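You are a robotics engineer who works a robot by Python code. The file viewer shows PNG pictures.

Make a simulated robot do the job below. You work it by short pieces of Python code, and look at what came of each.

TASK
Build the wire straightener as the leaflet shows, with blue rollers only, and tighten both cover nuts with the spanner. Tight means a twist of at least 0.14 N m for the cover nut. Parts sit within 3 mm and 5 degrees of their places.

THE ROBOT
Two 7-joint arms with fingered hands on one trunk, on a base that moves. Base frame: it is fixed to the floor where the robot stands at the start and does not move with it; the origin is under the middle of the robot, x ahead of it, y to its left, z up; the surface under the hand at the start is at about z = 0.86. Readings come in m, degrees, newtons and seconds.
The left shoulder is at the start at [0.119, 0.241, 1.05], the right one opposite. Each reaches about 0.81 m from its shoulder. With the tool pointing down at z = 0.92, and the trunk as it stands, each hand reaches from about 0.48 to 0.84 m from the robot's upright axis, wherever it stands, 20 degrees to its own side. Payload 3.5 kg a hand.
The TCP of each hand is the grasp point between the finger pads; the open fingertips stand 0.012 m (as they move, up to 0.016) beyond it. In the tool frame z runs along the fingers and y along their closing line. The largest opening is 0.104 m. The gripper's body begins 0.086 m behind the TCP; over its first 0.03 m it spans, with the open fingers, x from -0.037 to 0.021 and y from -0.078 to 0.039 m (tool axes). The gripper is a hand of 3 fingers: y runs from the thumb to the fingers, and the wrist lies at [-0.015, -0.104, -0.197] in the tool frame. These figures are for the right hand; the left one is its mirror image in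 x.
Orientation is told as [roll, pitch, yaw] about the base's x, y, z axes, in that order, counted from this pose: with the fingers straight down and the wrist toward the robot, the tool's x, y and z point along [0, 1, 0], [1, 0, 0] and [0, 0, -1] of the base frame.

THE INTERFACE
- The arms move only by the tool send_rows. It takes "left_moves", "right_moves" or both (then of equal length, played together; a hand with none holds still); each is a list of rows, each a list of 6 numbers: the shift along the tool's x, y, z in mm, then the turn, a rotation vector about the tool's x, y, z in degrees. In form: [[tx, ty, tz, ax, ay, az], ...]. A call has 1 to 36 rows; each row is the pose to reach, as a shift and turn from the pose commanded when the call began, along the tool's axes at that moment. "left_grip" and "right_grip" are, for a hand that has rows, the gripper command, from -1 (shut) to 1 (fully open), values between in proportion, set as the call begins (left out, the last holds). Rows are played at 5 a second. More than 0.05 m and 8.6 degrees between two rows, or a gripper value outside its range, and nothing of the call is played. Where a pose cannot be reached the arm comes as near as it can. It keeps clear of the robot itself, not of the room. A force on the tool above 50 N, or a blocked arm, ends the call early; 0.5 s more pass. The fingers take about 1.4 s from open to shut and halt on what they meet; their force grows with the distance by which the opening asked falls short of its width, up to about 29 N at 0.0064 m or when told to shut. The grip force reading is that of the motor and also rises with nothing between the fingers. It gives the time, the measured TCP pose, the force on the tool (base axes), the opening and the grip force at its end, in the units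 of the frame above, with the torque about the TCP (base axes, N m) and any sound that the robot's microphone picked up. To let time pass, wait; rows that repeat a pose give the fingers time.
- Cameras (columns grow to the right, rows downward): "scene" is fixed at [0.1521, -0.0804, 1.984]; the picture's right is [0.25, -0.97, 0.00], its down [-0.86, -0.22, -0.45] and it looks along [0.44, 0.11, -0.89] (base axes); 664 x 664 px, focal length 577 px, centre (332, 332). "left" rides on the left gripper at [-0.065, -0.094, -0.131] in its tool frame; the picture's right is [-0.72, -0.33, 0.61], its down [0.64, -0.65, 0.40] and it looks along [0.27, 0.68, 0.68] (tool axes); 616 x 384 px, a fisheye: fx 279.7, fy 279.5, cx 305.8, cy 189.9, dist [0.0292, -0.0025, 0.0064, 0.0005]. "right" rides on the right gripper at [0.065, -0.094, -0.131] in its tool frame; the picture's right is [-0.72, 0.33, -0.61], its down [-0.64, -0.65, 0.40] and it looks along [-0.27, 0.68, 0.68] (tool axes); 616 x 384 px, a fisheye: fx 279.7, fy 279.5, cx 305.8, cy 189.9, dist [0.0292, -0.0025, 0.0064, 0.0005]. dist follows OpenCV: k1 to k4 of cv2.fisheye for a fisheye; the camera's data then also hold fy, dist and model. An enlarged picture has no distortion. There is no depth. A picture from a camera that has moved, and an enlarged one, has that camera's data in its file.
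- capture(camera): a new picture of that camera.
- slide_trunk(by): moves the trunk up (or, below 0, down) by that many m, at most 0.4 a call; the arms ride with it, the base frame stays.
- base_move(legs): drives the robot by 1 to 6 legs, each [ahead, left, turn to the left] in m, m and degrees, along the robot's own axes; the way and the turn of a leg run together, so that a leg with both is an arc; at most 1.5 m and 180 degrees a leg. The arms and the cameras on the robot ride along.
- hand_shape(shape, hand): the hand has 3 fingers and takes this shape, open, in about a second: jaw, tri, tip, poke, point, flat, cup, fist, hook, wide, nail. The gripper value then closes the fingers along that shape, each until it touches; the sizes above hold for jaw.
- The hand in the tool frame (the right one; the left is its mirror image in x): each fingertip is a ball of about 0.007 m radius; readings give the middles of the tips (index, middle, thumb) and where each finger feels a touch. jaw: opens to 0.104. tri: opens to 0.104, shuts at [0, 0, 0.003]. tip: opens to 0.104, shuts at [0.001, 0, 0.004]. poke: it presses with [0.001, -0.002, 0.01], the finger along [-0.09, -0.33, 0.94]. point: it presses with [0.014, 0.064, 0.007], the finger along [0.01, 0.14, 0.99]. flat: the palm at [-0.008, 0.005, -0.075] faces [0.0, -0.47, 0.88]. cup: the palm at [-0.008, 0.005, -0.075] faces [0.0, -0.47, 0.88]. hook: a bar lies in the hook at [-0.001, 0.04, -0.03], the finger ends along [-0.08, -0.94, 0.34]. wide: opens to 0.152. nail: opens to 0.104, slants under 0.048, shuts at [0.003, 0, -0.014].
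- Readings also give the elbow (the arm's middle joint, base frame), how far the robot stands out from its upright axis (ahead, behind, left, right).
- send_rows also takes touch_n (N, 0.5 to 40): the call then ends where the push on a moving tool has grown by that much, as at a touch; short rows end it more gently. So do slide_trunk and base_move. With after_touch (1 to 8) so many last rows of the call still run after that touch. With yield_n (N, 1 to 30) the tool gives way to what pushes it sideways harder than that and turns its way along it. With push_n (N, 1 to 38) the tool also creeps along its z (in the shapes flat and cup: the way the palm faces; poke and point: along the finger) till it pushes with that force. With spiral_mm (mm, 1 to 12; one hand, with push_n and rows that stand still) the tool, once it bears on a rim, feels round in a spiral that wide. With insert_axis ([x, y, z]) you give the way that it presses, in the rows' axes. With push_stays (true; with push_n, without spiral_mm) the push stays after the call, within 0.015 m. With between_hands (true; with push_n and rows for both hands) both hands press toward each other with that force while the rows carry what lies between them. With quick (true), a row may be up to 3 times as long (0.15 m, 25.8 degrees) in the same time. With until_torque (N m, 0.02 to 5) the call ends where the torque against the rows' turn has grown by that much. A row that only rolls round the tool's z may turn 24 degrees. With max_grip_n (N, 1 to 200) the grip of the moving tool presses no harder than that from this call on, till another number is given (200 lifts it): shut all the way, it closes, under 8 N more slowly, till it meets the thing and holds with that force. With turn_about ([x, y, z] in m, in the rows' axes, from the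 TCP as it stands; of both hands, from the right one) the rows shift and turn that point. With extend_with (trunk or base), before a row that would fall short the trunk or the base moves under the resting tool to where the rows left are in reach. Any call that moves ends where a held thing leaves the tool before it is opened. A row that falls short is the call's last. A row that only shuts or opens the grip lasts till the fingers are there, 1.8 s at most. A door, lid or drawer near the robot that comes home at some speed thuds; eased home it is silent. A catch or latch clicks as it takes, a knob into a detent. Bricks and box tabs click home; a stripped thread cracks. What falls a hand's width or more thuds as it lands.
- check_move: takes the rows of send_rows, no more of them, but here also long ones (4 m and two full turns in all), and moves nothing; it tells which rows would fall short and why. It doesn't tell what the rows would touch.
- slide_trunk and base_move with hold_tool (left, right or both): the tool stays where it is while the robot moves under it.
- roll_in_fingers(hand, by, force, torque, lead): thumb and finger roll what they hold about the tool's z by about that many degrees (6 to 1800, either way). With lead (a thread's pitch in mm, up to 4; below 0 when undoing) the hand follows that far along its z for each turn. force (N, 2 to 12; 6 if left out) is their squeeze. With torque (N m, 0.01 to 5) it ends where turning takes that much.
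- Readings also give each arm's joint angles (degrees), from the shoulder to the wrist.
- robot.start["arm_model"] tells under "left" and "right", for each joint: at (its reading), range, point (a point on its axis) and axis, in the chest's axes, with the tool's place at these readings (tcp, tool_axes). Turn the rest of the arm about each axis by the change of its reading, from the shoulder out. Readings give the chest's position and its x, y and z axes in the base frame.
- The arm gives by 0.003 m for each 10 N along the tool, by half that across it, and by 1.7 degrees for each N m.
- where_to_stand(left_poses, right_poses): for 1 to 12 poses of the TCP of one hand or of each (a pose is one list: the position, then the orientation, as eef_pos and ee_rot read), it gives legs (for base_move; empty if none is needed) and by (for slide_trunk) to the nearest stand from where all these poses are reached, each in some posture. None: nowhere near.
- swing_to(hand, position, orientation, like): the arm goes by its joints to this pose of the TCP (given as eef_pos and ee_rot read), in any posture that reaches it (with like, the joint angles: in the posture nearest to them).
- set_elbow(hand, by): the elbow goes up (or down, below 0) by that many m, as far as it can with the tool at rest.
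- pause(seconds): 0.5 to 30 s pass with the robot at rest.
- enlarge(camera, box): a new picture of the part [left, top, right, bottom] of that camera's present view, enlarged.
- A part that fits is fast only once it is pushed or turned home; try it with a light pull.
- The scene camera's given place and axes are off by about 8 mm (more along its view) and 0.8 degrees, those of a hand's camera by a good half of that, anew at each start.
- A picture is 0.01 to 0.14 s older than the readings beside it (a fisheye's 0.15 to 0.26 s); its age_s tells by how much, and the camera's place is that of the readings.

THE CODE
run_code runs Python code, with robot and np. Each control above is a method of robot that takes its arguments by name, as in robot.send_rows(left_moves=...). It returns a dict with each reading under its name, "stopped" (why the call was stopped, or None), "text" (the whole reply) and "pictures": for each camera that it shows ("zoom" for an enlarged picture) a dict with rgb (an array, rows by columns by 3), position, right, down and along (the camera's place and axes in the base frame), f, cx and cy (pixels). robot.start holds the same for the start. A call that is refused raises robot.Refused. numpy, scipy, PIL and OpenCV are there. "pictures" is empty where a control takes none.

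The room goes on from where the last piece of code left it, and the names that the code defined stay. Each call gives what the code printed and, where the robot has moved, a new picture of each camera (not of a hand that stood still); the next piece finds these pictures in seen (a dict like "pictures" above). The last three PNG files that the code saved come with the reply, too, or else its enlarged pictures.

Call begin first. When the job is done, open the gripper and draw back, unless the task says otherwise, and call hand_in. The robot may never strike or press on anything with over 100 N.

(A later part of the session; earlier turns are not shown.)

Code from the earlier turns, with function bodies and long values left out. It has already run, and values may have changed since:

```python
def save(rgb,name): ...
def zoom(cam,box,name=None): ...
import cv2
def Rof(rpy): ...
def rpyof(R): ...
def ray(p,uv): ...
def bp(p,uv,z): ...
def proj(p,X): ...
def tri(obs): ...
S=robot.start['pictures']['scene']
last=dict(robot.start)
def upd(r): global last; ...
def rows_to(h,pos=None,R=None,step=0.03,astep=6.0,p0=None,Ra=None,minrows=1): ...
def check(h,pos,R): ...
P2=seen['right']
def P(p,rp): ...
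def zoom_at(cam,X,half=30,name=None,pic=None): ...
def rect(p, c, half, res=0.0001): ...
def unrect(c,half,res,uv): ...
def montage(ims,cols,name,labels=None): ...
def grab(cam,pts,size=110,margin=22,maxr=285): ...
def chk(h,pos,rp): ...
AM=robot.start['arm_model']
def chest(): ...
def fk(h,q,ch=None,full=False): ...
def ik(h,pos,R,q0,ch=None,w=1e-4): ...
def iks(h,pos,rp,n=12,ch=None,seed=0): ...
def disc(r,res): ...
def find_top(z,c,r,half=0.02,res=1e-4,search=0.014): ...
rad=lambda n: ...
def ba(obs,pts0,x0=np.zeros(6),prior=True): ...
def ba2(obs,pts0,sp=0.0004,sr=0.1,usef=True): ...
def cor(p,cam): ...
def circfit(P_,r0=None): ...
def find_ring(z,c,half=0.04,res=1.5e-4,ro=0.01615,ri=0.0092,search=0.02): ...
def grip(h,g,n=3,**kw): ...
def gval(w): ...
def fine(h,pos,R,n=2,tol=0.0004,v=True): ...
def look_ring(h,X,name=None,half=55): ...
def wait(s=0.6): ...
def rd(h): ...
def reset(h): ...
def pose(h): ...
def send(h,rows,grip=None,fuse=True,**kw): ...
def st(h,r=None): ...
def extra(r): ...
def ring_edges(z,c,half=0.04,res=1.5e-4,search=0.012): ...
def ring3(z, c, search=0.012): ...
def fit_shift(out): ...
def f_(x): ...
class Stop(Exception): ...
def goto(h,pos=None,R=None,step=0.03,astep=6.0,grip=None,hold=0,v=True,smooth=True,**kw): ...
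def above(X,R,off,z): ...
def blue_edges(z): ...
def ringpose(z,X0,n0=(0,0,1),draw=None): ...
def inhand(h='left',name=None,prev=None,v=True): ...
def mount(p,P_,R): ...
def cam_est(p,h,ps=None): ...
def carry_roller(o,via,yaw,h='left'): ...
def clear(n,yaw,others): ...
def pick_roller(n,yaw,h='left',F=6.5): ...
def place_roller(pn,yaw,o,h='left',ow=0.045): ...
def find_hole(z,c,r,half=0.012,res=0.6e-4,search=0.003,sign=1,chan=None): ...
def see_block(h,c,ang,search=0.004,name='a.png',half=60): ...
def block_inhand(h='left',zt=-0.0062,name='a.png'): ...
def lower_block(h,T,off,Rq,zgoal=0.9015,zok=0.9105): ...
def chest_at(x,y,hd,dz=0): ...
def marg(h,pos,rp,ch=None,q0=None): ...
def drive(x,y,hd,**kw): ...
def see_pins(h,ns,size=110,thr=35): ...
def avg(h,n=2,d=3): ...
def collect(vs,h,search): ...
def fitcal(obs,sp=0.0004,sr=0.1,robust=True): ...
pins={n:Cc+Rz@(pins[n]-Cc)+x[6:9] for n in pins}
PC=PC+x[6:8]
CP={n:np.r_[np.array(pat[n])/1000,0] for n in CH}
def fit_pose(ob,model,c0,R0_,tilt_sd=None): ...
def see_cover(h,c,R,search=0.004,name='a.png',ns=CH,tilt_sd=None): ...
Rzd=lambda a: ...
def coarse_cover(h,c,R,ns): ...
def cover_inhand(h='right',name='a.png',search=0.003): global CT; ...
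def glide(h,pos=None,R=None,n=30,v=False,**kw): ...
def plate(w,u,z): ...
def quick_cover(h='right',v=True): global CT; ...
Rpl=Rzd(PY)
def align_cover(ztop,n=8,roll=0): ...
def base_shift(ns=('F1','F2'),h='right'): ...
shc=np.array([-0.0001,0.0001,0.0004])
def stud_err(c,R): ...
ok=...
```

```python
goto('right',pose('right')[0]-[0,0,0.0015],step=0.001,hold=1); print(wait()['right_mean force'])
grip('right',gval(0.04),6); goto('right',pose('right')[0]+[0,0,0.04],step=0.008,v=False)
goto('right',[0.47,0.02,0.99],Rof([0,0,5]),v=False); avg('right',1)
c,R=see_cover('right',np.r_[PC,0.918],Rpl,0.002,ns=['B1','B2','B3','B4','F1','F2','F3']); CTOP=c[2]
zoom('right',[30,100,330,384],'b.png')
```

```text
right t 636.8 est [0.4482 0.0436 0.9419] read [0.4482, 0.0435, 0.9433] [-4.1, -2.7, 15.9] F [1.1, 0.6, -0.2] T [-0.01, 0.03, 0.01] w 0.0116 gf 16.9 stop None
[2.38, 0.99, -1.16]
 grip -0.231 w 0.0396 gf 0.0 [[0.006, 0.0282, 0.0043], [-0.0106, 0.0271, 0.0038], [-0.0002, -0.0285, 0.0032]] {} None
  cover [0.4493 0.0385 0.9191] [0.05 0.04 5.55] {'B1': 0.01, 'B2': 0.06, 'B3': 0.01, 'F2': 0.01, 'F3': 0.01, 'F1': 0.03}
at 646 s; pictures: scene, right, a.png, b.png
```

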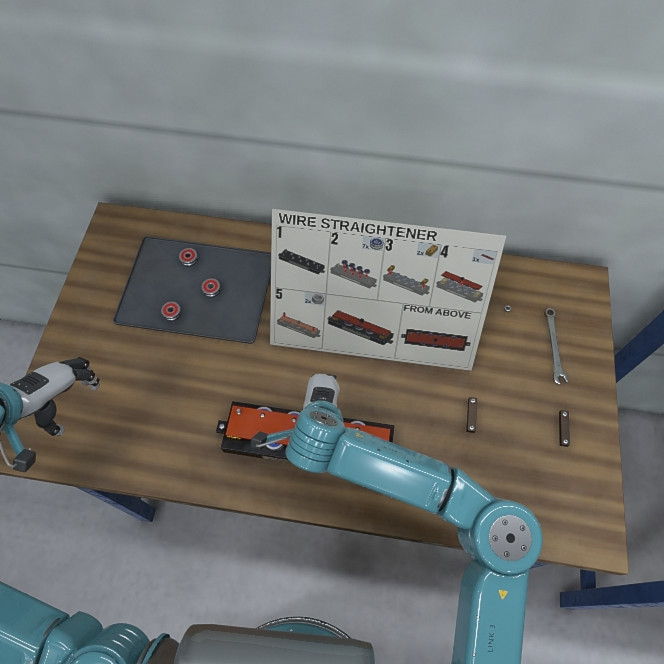

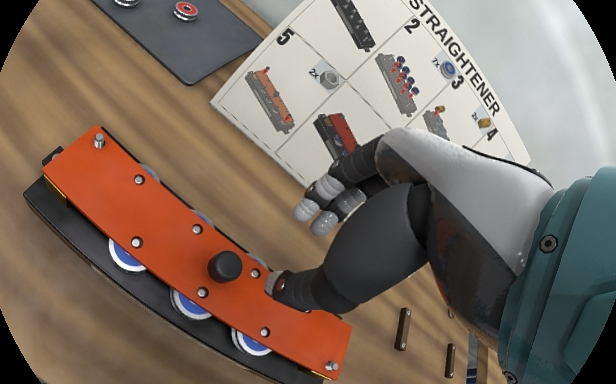

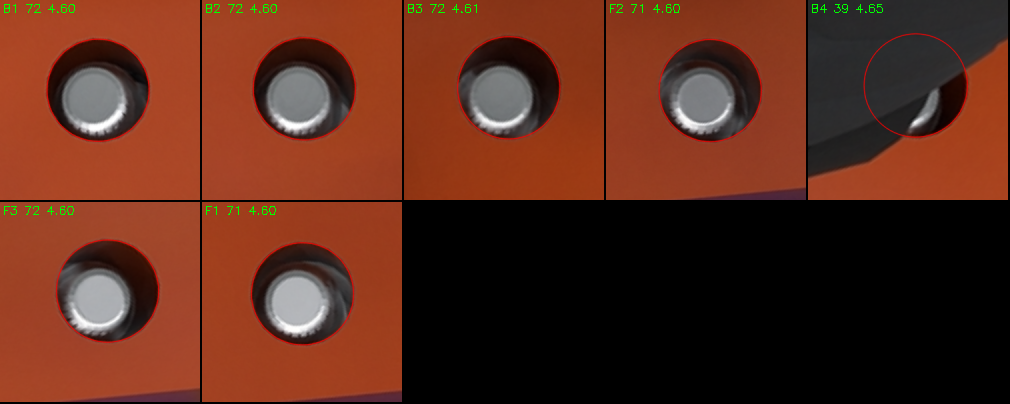

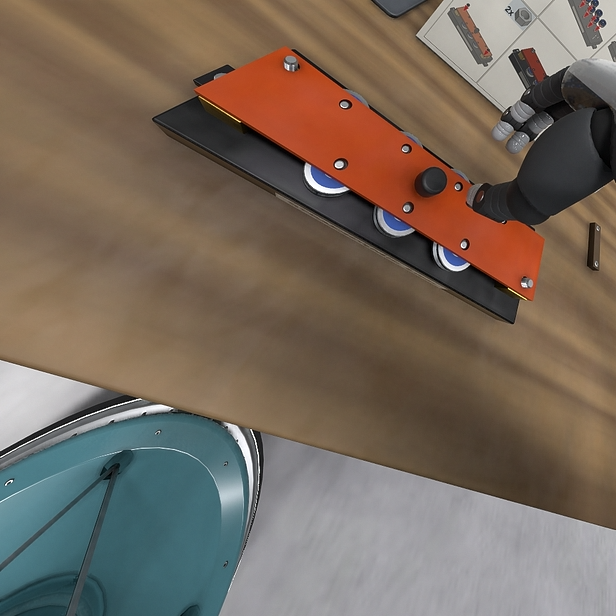

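```python
goto('right',[0.52,-0.35,1.0],Rof([0,0,5]),v=False)
print(last['robot x, y, heading'],last['trunk travel left (down, up)'],last['stands out'],last['chest position'],last['chest axes'])
for ps in [[P([.84,-.303,.866],[0,0,0])],[P([.84,-.303,.866],[0,0,25])],[P([.90,-.07,.866],[0,0,0])],[P([.90,-.07,.866],[0,0,60])],[P([.90,-.07,.866],[0,0,90])],[P([.90,-.07,.866],[0,0,120])],[P([.90,-.07,.866],[0,-30,90])]]:
    r=robot.where_to_stand(right_poses=ps); print(ps,r['text'].replace('\n',' | '))
```

```text
[-0.094, -0.047, -0.3] [-0.16, 0.594] [0.675, 0.24, 0.6, 0.549] [0.0046, -0.0461, 1.0662] [[0.964, -0.0028, -0.266], [0.0029, 1.0, 0.0], [0.266, -0.0008, 0.964]]
[[0.84, -0.303, 0.866, 0.0, 0.0, 0.0]] legs: [[0.15, -0.075, 0.0], [0.0, 0.0, 30.0]] | by: 0.0
[[0.84, -0.303, 0.866, 0.0, 0.0, 25.0]] legs: [[0.225, 0.0, 0.0], [0.0, 0.0, 30.0]] | by: 0.1
[[0.9, -0.07, 0.866, 0.0, 0.0, 0.0]] legs: [[0.15, 0.0, 0.0], [0.0, 0.0, 60.0]] | by: 0.0
[[0.9, -0.07, 0.866, 0.0, 0.0, 60.0]] legs: [[0.3, 0.0, 0.0], [0.0, 0.0, 60.0]] | by: 0.2
[[0.9, -0.07, 0.866, 0.0, 0.0, 90.0]] legs: [[0.3, -0.225, 0.0], [0.0, 0.0, 90.0]] | by: 0.1
[[0.9, -0.07, 0.866, 0.0, 0.0, 120.0]] legs: [[0.3, -0.225, 0.0], [0.0, 0.0, 90.0]] | by: 0.1
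[[0.9, -0.07, 0.866, 0.0, -30.0, 90.0]] legs: [[0.3, -0.225, 0.0], [0.0, 0.0, 90.0]] | by: 0.1
at 649 s; pictures: scene, right
```

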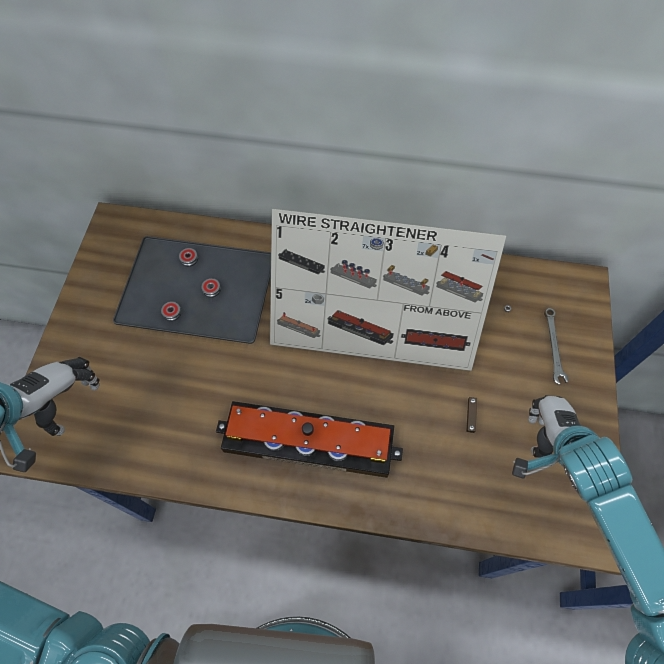

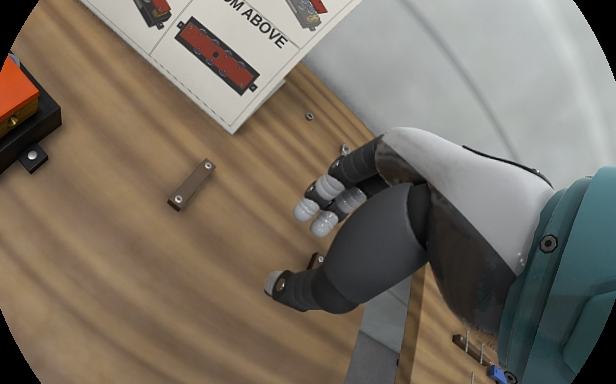

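```python
ok=chk('right',[0.42,-0.30,1.0],[0,0,110])
if ok: goto('right',[0.42,-0.30,1.0],Rof([0,0,110]),v=False); wait()
pb=cam_est(robot.capture(camera='right')['pictures']['right'],'right')
save(cv2.resize(pb['rgb'],None,fx=2,fy=2),'a.png')
for uv in [(480,563),(480,577),(560,592),(560,607),(153,521),(156,505)]: print(uv,bp(S,uv,0.03))
```

```text
[0.42, -0.3, 1.0] [0, 0, 110] every row is in reach
(480, 563) [ 0.4318 -0.4906  0.03  ]
(480, 577) [ 0.3912 -0.4963  0.03  ]
(560, 592) [ 0.4105 -0.7416  0.03  ]
(560, 607) [ 0.3681 -0.7449  0.03  ]
(153, 521) [0.2922 0.5579 0.03  ]
(156, 505) [0.342  0.5679 0.03  ]
at 655 s; pictures: scene, right, a.png
```

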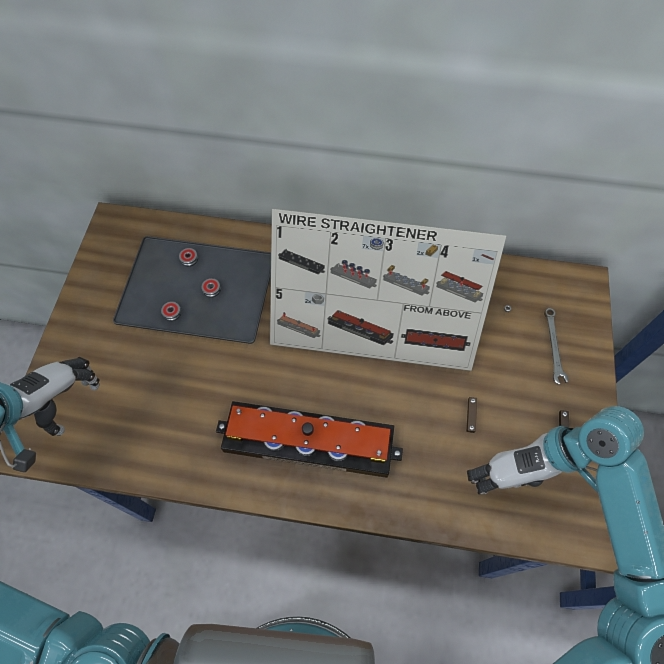

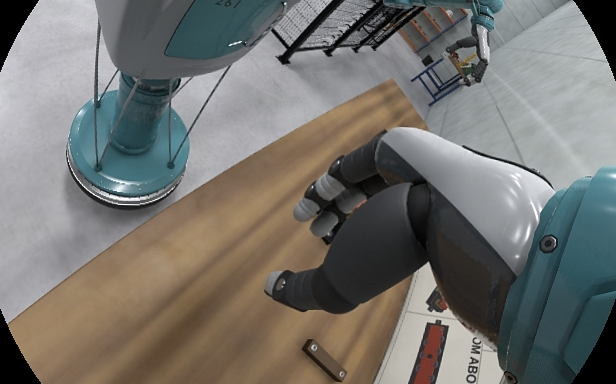

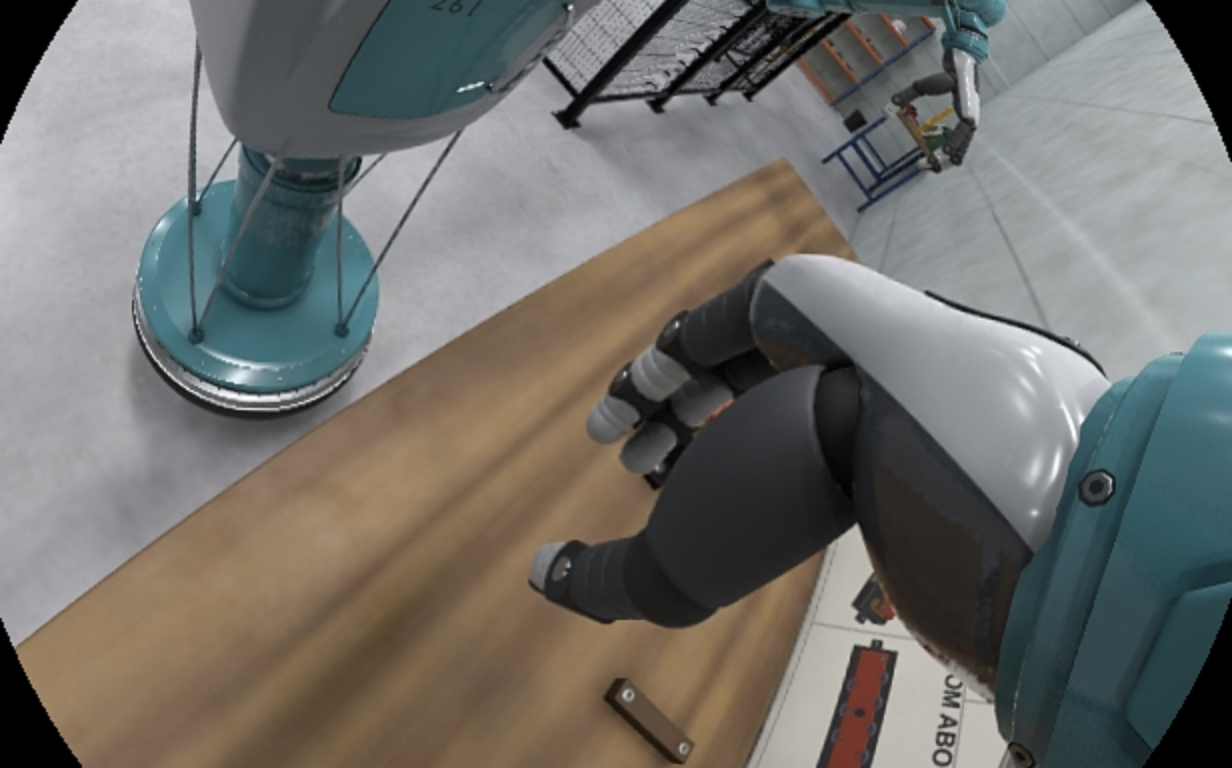

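```python
for p_,rp in [([0.40,-0.30,0.98],[-25,-15,110]),([0.36,-0.30,0.98],[-30,0,120])]:
    if chk('right',p_,rp): goto('right',p_,Rof(rp),v=False); break
wait()
pb=cam_est(robot.capture(camera='right')['pictures']['right'],'right')
im=cv2.resize(pb['rgb'],None,fx=2,fy=2); x0,y0,h0=last['robot x, y, heading']
for zz_ in(0.86,0.80,0.5):
    for rr,col in((0.1,(255,0,0)),(0.15,(0,200,0)),(0.2,(0,0,255))):
        pts=np.array([proj(pb,[x0+rr*np.cos(a),y0+rr*np.sin(a),zz_]) for a in np.linspace(0,2*np.pi,80)])*2
        if zz_!=0.80: cv2.polylines(im,[pts.astype(np.int32)],True,col,1,cv2.LINE_AA)
save(im,'a.png'); print(pb['position'])
```

```text
[0.4, -0.3, 0.98] [-25, -15, 110] every row is in reach
[ 0.3316 -0.4485  1.0458]
at 657 s; pictures: scene, right, a.png
```

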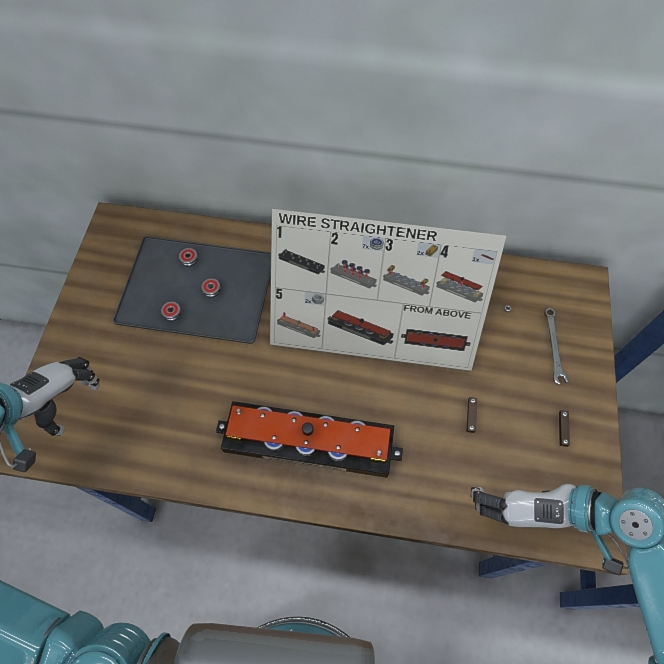

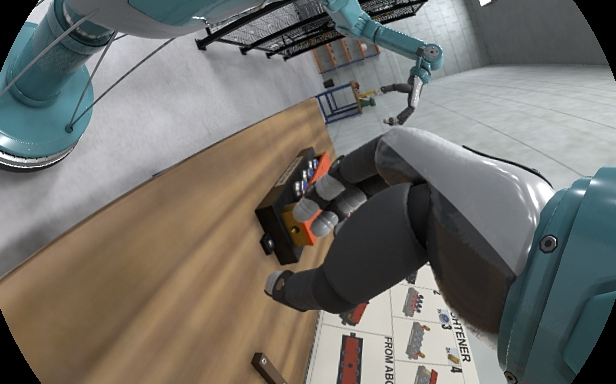

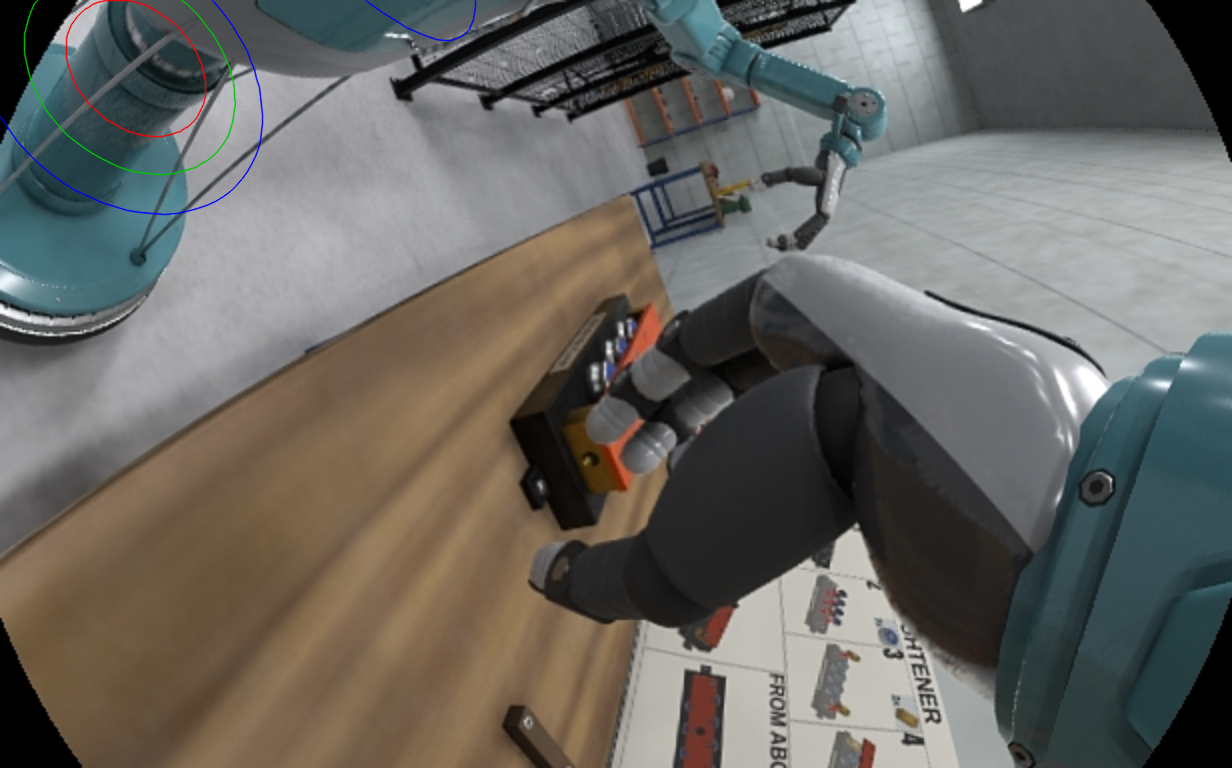

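```python
for p_,rp in [([0.36,-0.22,1.0],[15,-10,135]),([0.33,-0.25,1.0],[15,-10,125]),([0.36,-0.28,1.0],[15,-10,115])]:
    if chk('right',p_,rp): goto('right',p_,Rof(rp),v=False); break
wait()
pb=cam_est(robot.capture(camera='right')['pictures']['right'],'right')
def body_overlay(pb):
    im=cv2.resize(pb['rgb'],None,fx=2,fy=2); x0,y0,h0=last['robot x, y, heading']
    for rr,col in((0.1,(255,0,0)),(0.15,(0,200,0)),(0.2,(0,0,255))):
        pts=np.array([proj(pb,[x0+rr*np.cos(a),y0+rr*np.sin(a),0.85]) for a in np.linspace(0,2*np.pi,80)])*2
        cv2.polylines(im,[pts.astype(np.int32)],True,col,1,cv2.LINE_AA)
    save(im,'a.png')
body_overlay(pb); print(pb['position'])
```

```text
[0.36, -0.22, 1.0] [15, -10, 135] every row is in reach
[ 0.4247 -0.3242  1.1268]
at 660 s; pictures: scene, right, a.png
```

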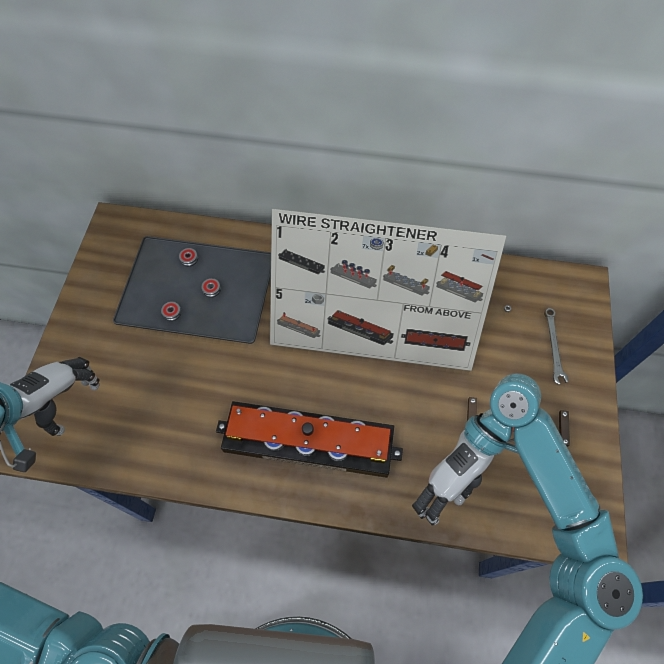

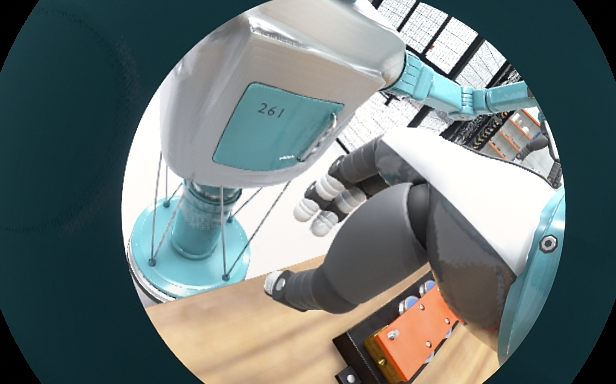

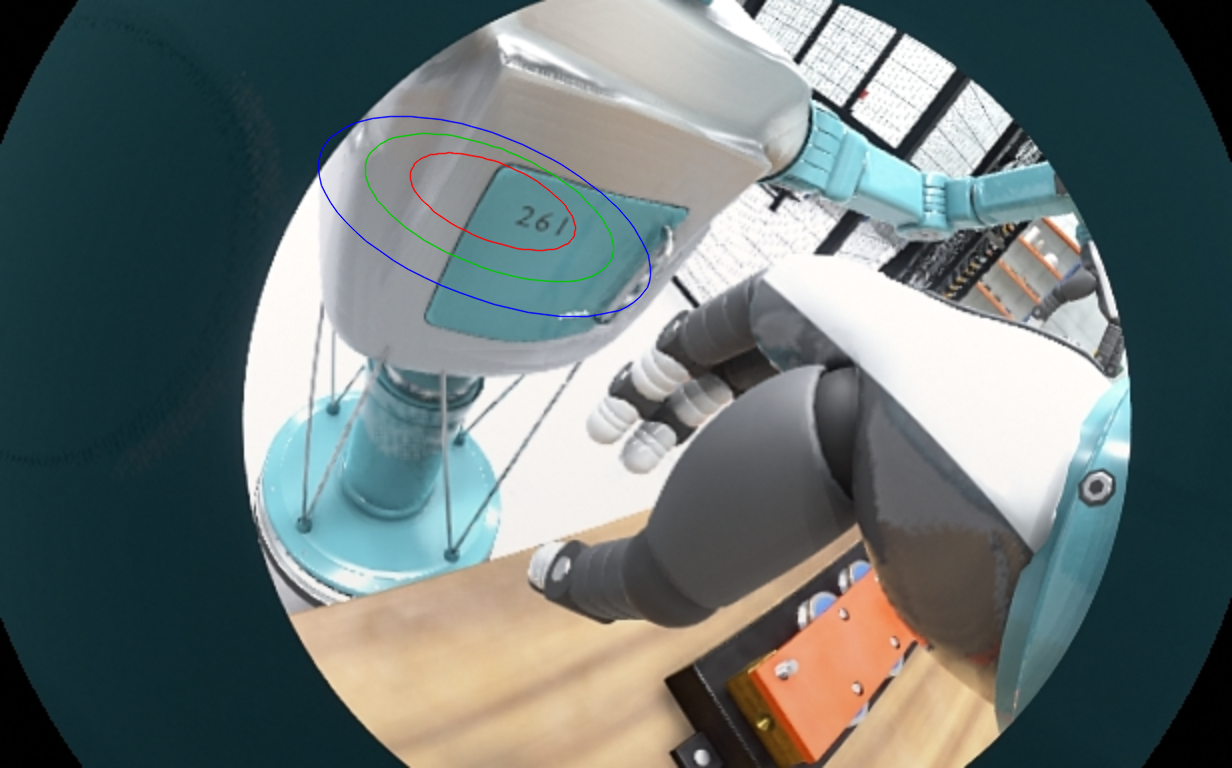

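```python
goto('right',[0.45,-0.33,1.05],Rof([0,0,60]),v=False); goto('right',[0.36,-0.47,1.05],Rof([0,0,-10]),v=False); print(last['right_joint angles'])
r=upd(robot.base_move(legs=[[0,-0.25,0],[0,0,55]])); reset('left'); reset('right'); print(r['robot x, y, heading'],r['stopped'],r['right_eef_pos'],r['left_eef_pos'])
t0=last['time']; drive(0.03,-0.33,last['robot x, y, heading'][2]); print(last['time']-t0)
```

```text
[122.6, 86.7, -68.4, 118.3, 85.2, -95.9, 38.8]
[-0.093, -0.3007, 54.3] None [0.5135, -0.1777, 1.0508] [-0.192, 0.3185, 1.0796]
base [0.026, -0.3259, 54.6] None [-0.0715, 0.2905, 1.0791] [0.6377, -0.205, 1.0495]
1.5
at 673 s; pictures: scene, right, left
```

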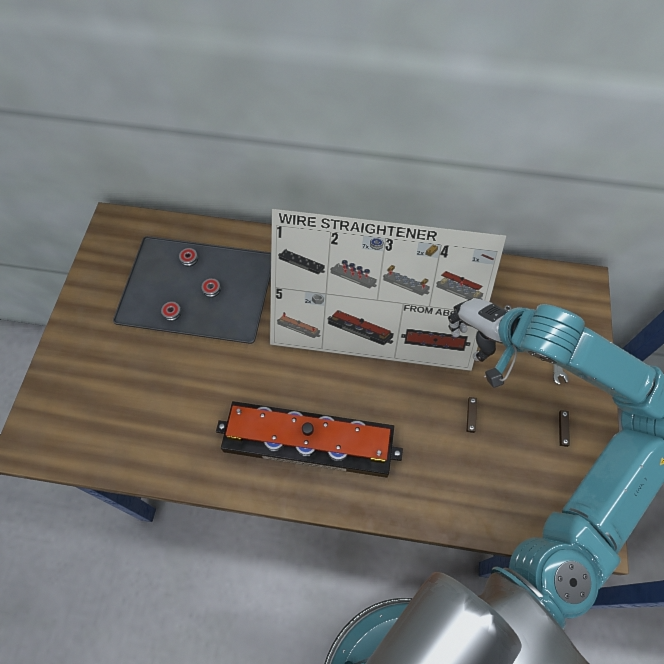

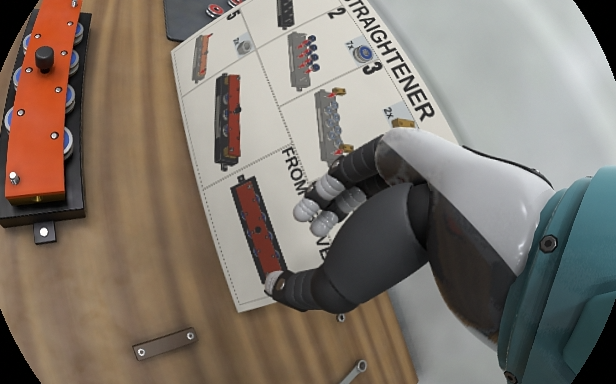

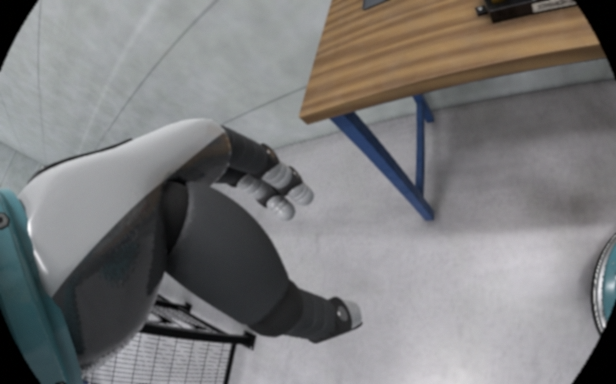

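```python
goto('right',[0.66,-0.40,1.0],Rof([0,-10,50]),v=False)
for p_,rp in [([0.86,-0.36,0.95],[0,-25,65]),([0.84,-0.36,0.95],[0,-25,60]),([0.82,-0.36,0.95],[0,-25,55])]:
    if chk('right',p_,rp): goto('right',p_,Rof(rp),v=False); break
avg('right',1); print(last['right_joint angles'],last['right_elbow'],last['chest position'])
pv1=cam_est(robot.capture(camera='right')['pictures']['right'],'right'); save(cv2.resize(pv1['rgb'],None,fx=2,fy=2),'a.png')
zn1=cam_est(zoom_at('right',[0.897,-0.072,0.865],55,'b.png'),'right')
```

```text
[0.86, -0.36, 0.95] [0, -25, 65] every row is in reach
[140.0, 101.4, -107.3, 61.4, 126.1, -63.1, -58.6] [0.5228, -0.565, 1.0344] [0.0849, -0.2491, 1.0677]
at 680 s; pictures: scene, right, a.png, b.png
```

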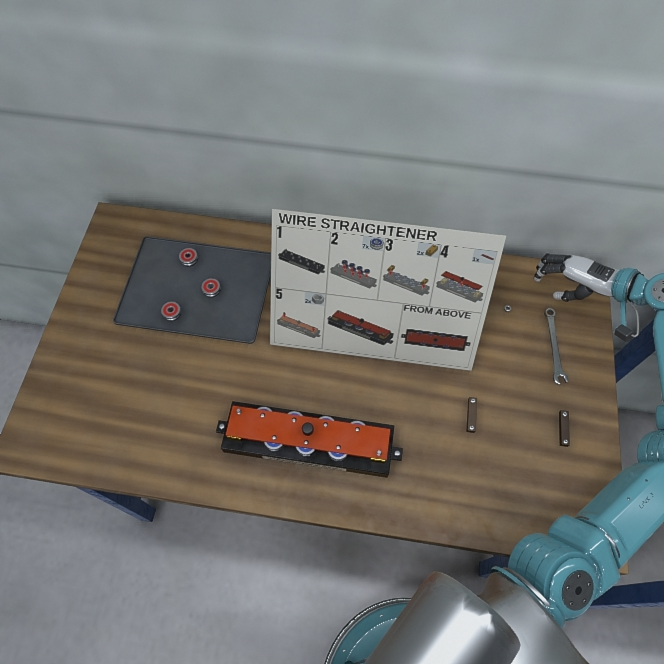

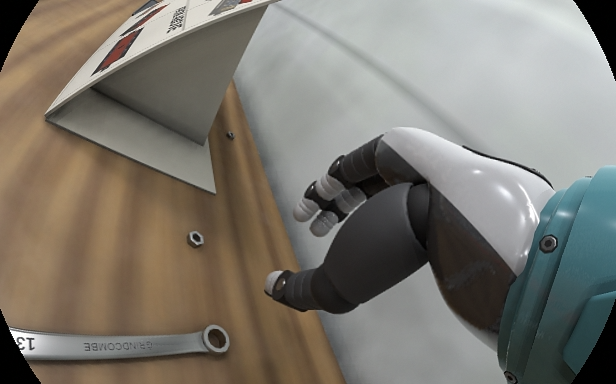

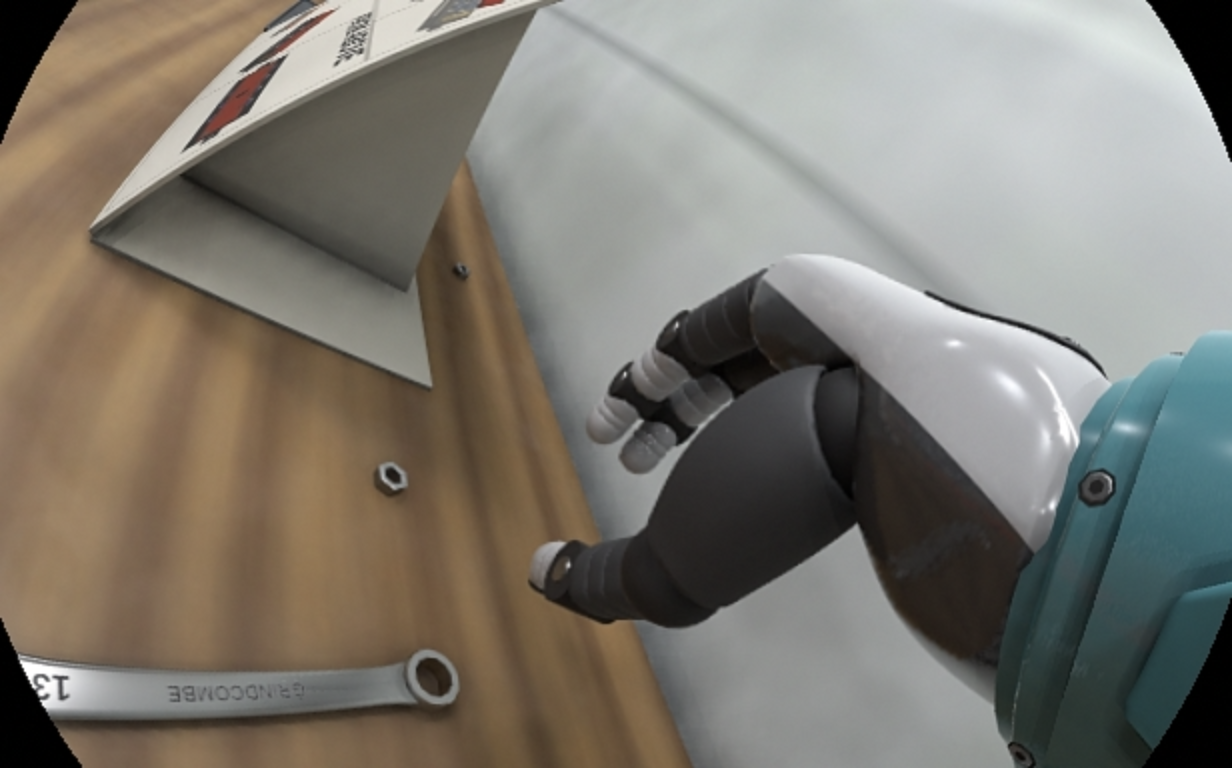

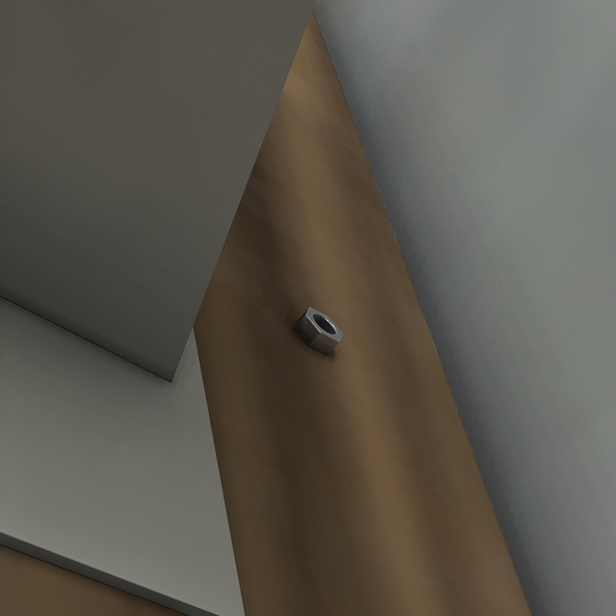

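```python
ZT=0.862
print('nut2',bp(zn1,(324,325),ZT+0.0068))
for n,uv,z_ in [('footRR',(430,388),ZT),('footFR',(90,238),ZT),('fin rear',(408,291),ZT+.002),('fin front',(184,175),ZT+.002),('nut1',(393,477),ZT+.0068),('ring',(433,678),ZT+.008),('edge1',(467,160),ZT),('edge2',(598,540),ZT),('edge3',(688,766),ZT)]:
    print(n,bp(pv1,np.array(uv)/2,z_))
Sc=robot.capture(camera='scene')['pictures']['scene']
# scene camera correction from known points
kp=[((238.3,410.8),pins['studL']),((379.0,452.4),pins['studR'])]
print(tri([(cor(P2,'right'),(272,1)),(Sc,(505,236))]))
# wall seam seen from two places
def plane(p,a,b): n=np.cross(ray(p,a),ray(p,b)); n/=np.linalg.norm(n); return n,n@np.array(p['position'])
n1,d1=plane(pv1,(290,10),(465,135)); n2,d2=plane(Sc,(50,118),(620,184)); dirn=np.cross(n1,n2); dirn/=np.linalg.norm(dirn)
X=np.linalg.solve(np.array([n1,n2,[0,1,0]]),[d1,d2,-0.2]); print('wall seam',X,dirn)
```

```text
nut2 [ 0.8928 -0.0687  0.8688]
footRR [ 0.862  -0.2237  0.862 ]
footFR [ 0.6731 -0.2448  0.862 ]
fin rear [ 0.8446 -0.14    0.864 ]
fin front [ 0.6864 -0.1581  0.864 ]
nut1 [ 0.8348 -0.3043  0.8688]
ring [ 0.846  -0.3916  0.87  ]
edge1 [0.9244 0.2772 0.862 ]
edge2 [ 0.9743 -0.2911  0.862 ]
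edge3 [ 0.9872 -0.4288  0.862 ]
(array([ 0.833 , -0.2245,  1.1281]), [np.float64(0.004072849646698402), np.float64(0.0040728496466982626)])
wall seam [ 1.0094 -0.2     1.109 ] [-0.1041  0.9946  0.0042]
at 680 s; pictures: none, as the robot has not moved
```

```python
ims=[]
for shp in('poke','nail'):
    r=upd(robot.hand_shape(shape=shp,hand='right')); print(shp,r['right_fingertips'],r['right_width'])
    if shp=='nail':
        for w in(0.04,0.023,0.013): grip('right',gval(w),6)
    wait(); ims+= [zoom('right',[240,110,460,330])['rgb'],zoom('scene',[525,220,635,330])['rgb'][:616,:616]]
montage(ims,2,'a.png')
```

```text
poke [[0.0023, 0.0042, 0.0049], [-0.0088, -0.0043, -0.0436], [0.0108, 0.0012, -0.0378]] 0.0001
nail [[-0.0006, 0.0581, 0.0026], [-0.0093, -0.0045, -0.047], [0.0002, -0.0544, 0.003]] 0.0897
 grip -0.231 w 0.04 gf 0.0 [[0.0013, 0.0267, -0.0142], [-0.0093, -0.0045, -0.047], [0.0012, -0.0276, -0.0152]] {} None
 grip -0.558 w 0.0237 gf 0.0 [[0.0027, 0.019, -0.0142], [-0.0093, -0.0045, -0.047], [0.0019, -0.0188, -0.0155]] {} None
 grip -0.75 w 0.0132 gf 0.1 [[0.0029, 0.0143, -0.0145], [-0.0093, -0.0045, -0.047], [0.0027, -0.0131, -0.0152]] {} None
at 690 s; pictures: scene, right, a.png
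```

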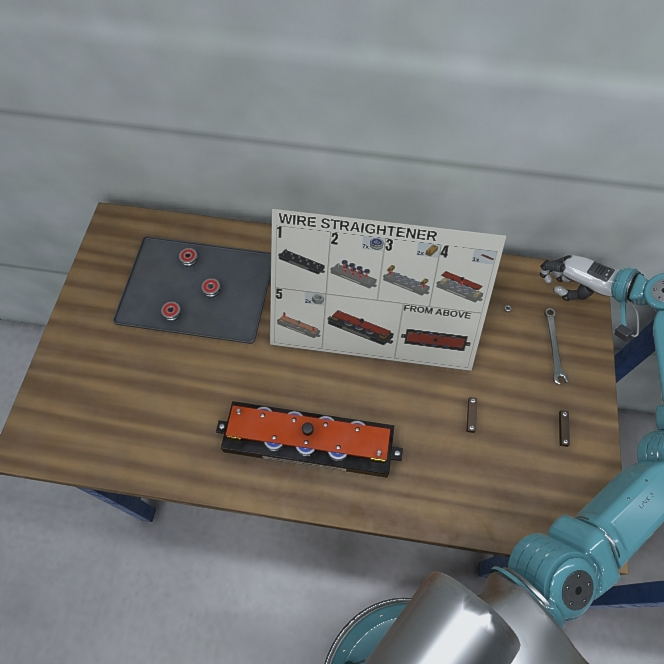

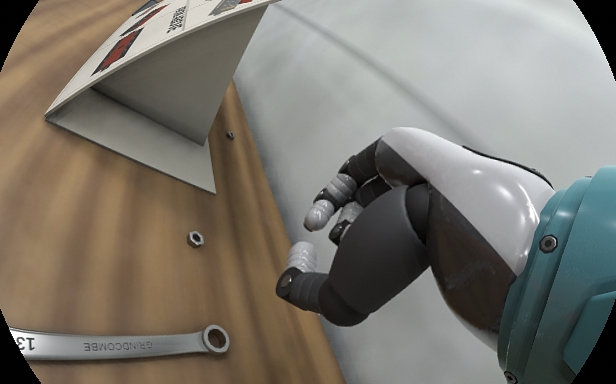

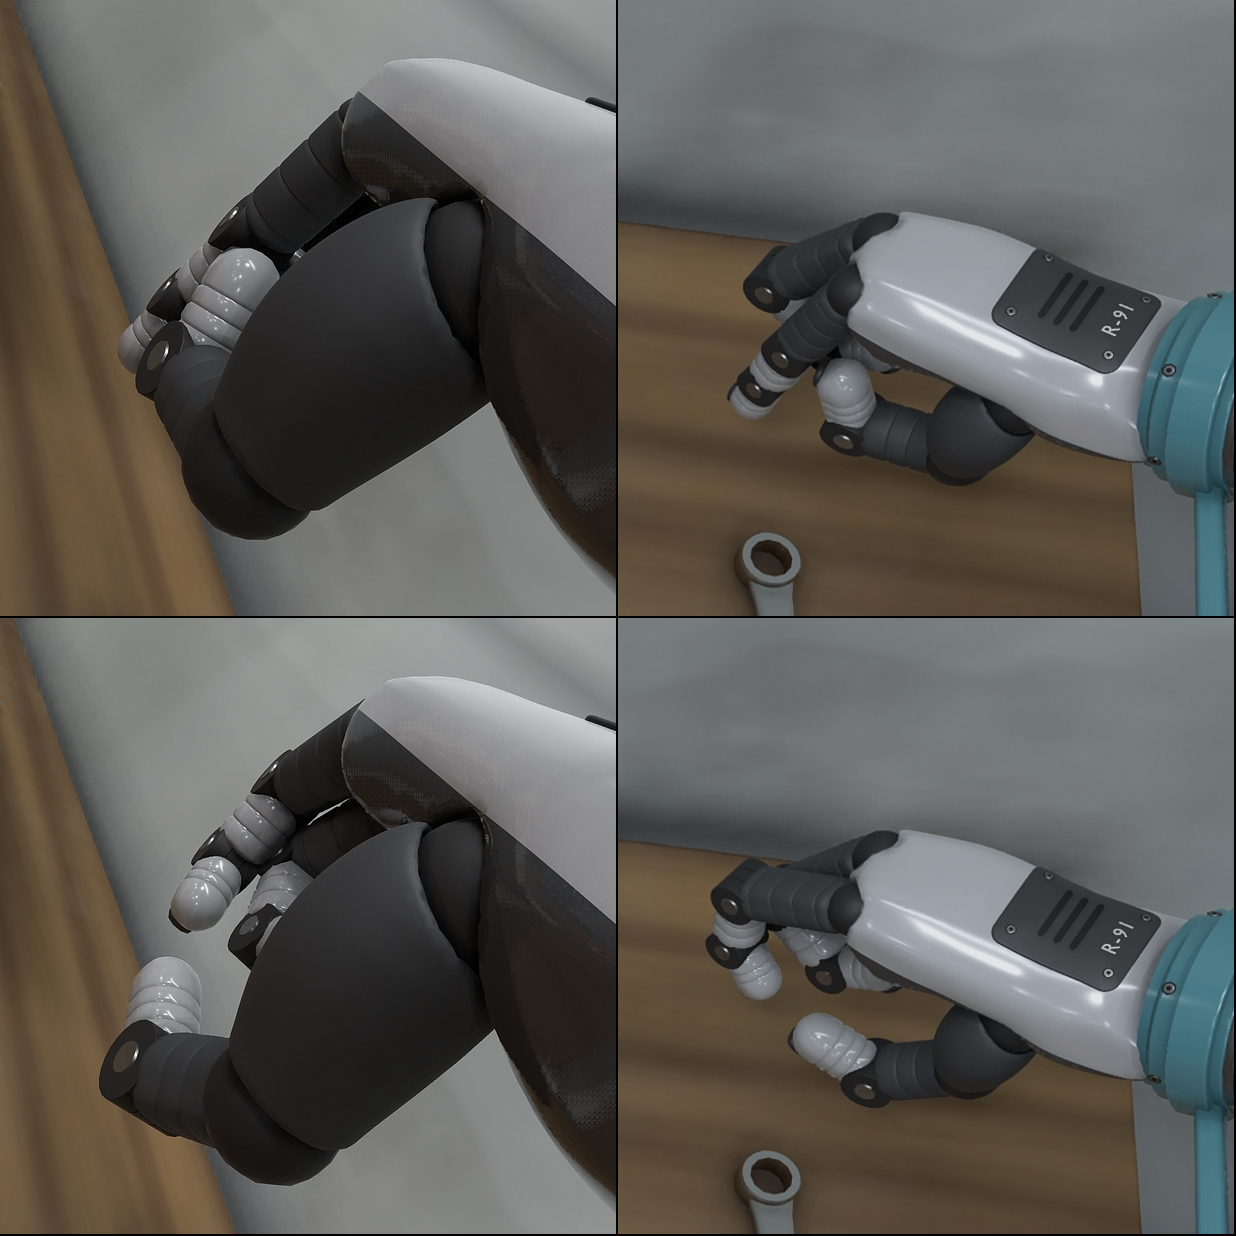

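```python
from scipy.optimize import minimize
LA=np.array([0.6731,-0.2448,ZT]); uL=np.array([-0.109,0.994,0]); wL=np.array([0.994,0.109,0]); LT=np.array([0.835,-0.227,1.12])
def d_rect(P_,o,a,b):
    la,lb=np.linalg.norm(a),np.linalg.norm(b); s=np.clip((P_-o)@a/la**2,0,1); t=np.clip((P_-o)@b/lb**2,0,1); return np.linalg.norm(P_-(o+s[:,None]*a+t[:,None]*b),axis=1)
fin_pts=np.array([LA+uL*0.086+wL*(0.004+0.16*a)+[0,0,0.256*a*b] for a in np.linspace(0,1,17) for b in np.linspace(0,1,17)])
HS=[((0.002,0.013,-0.012),0.009),((0.003,0.02,-0.035),0.010),((0.003,0.025,-0.07),0.014),((0.011,0.001,-0.038),0.008),((0.01,-0.028,-0.035),0.011),((0.003,-0.04,-0.065),0.017),((-0.012,0.03,-0.035),0.012),((-0.009,-0.004,-0.044),0.01),
    ((-0.008,0.01,-0.10),0.03),((-0.008,-0.05,-0.10),0.032),((-0.012,-0.06,-0.14),0.04),((-0.015,-0.085,-0.17),0.045),((0.068,-0.10,-0.138),0.024),((0.04,-0.10,-0.16),0.015)]
HP=np.array([a for a,b in HS]); HR=np.array([b for a,b in HS]); TIP=np.array([0.0023,0.0042,0.0049])
def clearance(q,ch,det=False):
    p,R,pts=fk('right',q,ch,True); sh_,el,wr=pts[1],pts[3],pts[5]
    A_=np.r_[p+HP@R.T,[wr],[el+(wr-el)*t for t in np.linspace(0,0.9,7)],[sh_+(el-sh_)*t for t in np.linspace(0,1,5)]]
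    r=np.r_[HR,0.06,[0.06]+[0.048]*6,[0.062]*5]
    leaf=np.minimum(d_rect(A_,LA,uL*0.42,LT-LA),np.linalg.norm(A_[:,None]-fin_pts[None],axis=2).min(1))-r
    wall=((np.array([1.0094,-0.2,0])-A_)@wL)-r; tab=A_[:,2]-ZT-r+np.r_[np.full(len(HR),0.012),np.zeros(13)]
    if det: return dict(leaf=(leaf.min().round(3),int(leaf.argmin())),wall=(wall.min().round(3),int(wall.argmin())),tab=(tab.min().round(3),int(tab.argmin())))
    return np.r_[leaf,wall,tab]
rgR=np.array(AM['right']['range']); nut2=np.array([0.8928,-0.0687,ZT+0.0068])
def edge_x(y): return 0.295-0.1*y
res_=[]
for dist in(0.27,0.25):
  for y0_,h0_ in[(-0.33,55),(-0.42,70)]:
    def chf(x): return chest_at(edge_x(x[7]/100)-dist,x[7]/100,x[8])
    cons=[{'type':'eq','fun':lambda x:(lambda pr:(pr[0]+pr[1]@TIP-nut2-[0,0.003,0.006])*100)(fk('right',x[:7],chf(x)))},{'type':'ineq','fun':lambda x:clearance(x[:7],chf(x))*100-x[9]}]
    b=[(lo+12,hi-12) for lo,hi in rgR]; b[3]=(22,130); b+=[(-50,-10),(20,95),(-10,10)]
    q0,_,_=ik('right',nut2+[0,0,0.01],Rof([0,-35,70]),np.array(last['right_joint angles']),chest_at(0.08,y0_,h0_))
    s=minimize(lambda x:-x[9],np.r_[q0,y0_*100,h0_,0],constraints=cons,bounds=b,method='SLSQP',options={'maxiter':150})
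    x=s.x; p,R=fk('right',x[:7],chf(x)); print(dist,s.success,x.round(1),rpyof(R).round(1),clearance(x[:7],chf(x),True)); res_.append(x)
```

```text
0.27 False [ 71.7  67.4 -42.1  34.6 129.7 -49.7 -55.5 -45.1  70.8   3.4] [ 15.6 -28.3  65.6] {'leaf': (np.float64(0.034), 20), 'wall': (np.float64(0.06), 8), 'tab': (np.float64(0.034), 4)}
0.27 False [ 62.6  70.4 -30.6  35.8 127.8 -51.3 -55.1 -44.9  73.4   3.4] [ 16.2 -28.3  65.3] {'leaf': (np.float64(0.034), 20), 'wall': (np.float64(0.059), 8), 'tab': (np.float64(0.034), 4)}
0.25 True [ 67.6  72.5 -40.1  39.7 129.8 -54.2 -68.9 -45.5  73.5   3.5] [  0.1 -26.9  85.4] {'leaf': (np.float64(0.035), 20), 'wall': (np.float64(0.059), 14), 'tab': (np.float64(0.035), 4)}
0.25 True [ 33.7  80.4 -12.8  45.6 138.8 -52.  -66.5 -42.7  76.6   3.5] [  5.4 -27.6  78.9] {'leaf': (np.float64(0.035), 20), 'wall': (np.float64(0.063), 14), 'tab': (np.float64(0.035), 4)}
at 690 s; pictures: none, as the robot has not moved
```

```python
upd(robot.hand_shape(shape='poke',hand='right'))
goto('right',[0.66,-0.48,1.0],Rof([0,-20,50]),v=False)
drive(0.03,-0.45,72); t0=last['time']
drive(0.075,-0.45,last['robot x, y, heading'][2]); print(last['time']-t0,last['right_joint angles'],last['right_elbow'])
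print(clearance(np.array(last['right_joint angles']),chest(),True))
```

```text
base [0.032, -0.4506, 72.3] None [-0.2484, 0.1055, 1.08] [0.6808, -0.4091, 0.9999]
base [0.075, -0.4504, 71.8] None [-0.2051, 0.1059, 1.0792] [0.7242, -0.4087, 1.0003]
1.099999999999909 [131.8, 140.3, -71.3, 110.9, 107.5, -79.0, -24.3] [0.4814, -0.6719, 0.9758]
{'leaf': (np.float64(0.159), 6), 'wall': (np.float64(0.276), 6), 'tab': (np.float64(0.052), 26)}
at 698 s; pictures: scene, right, left
```

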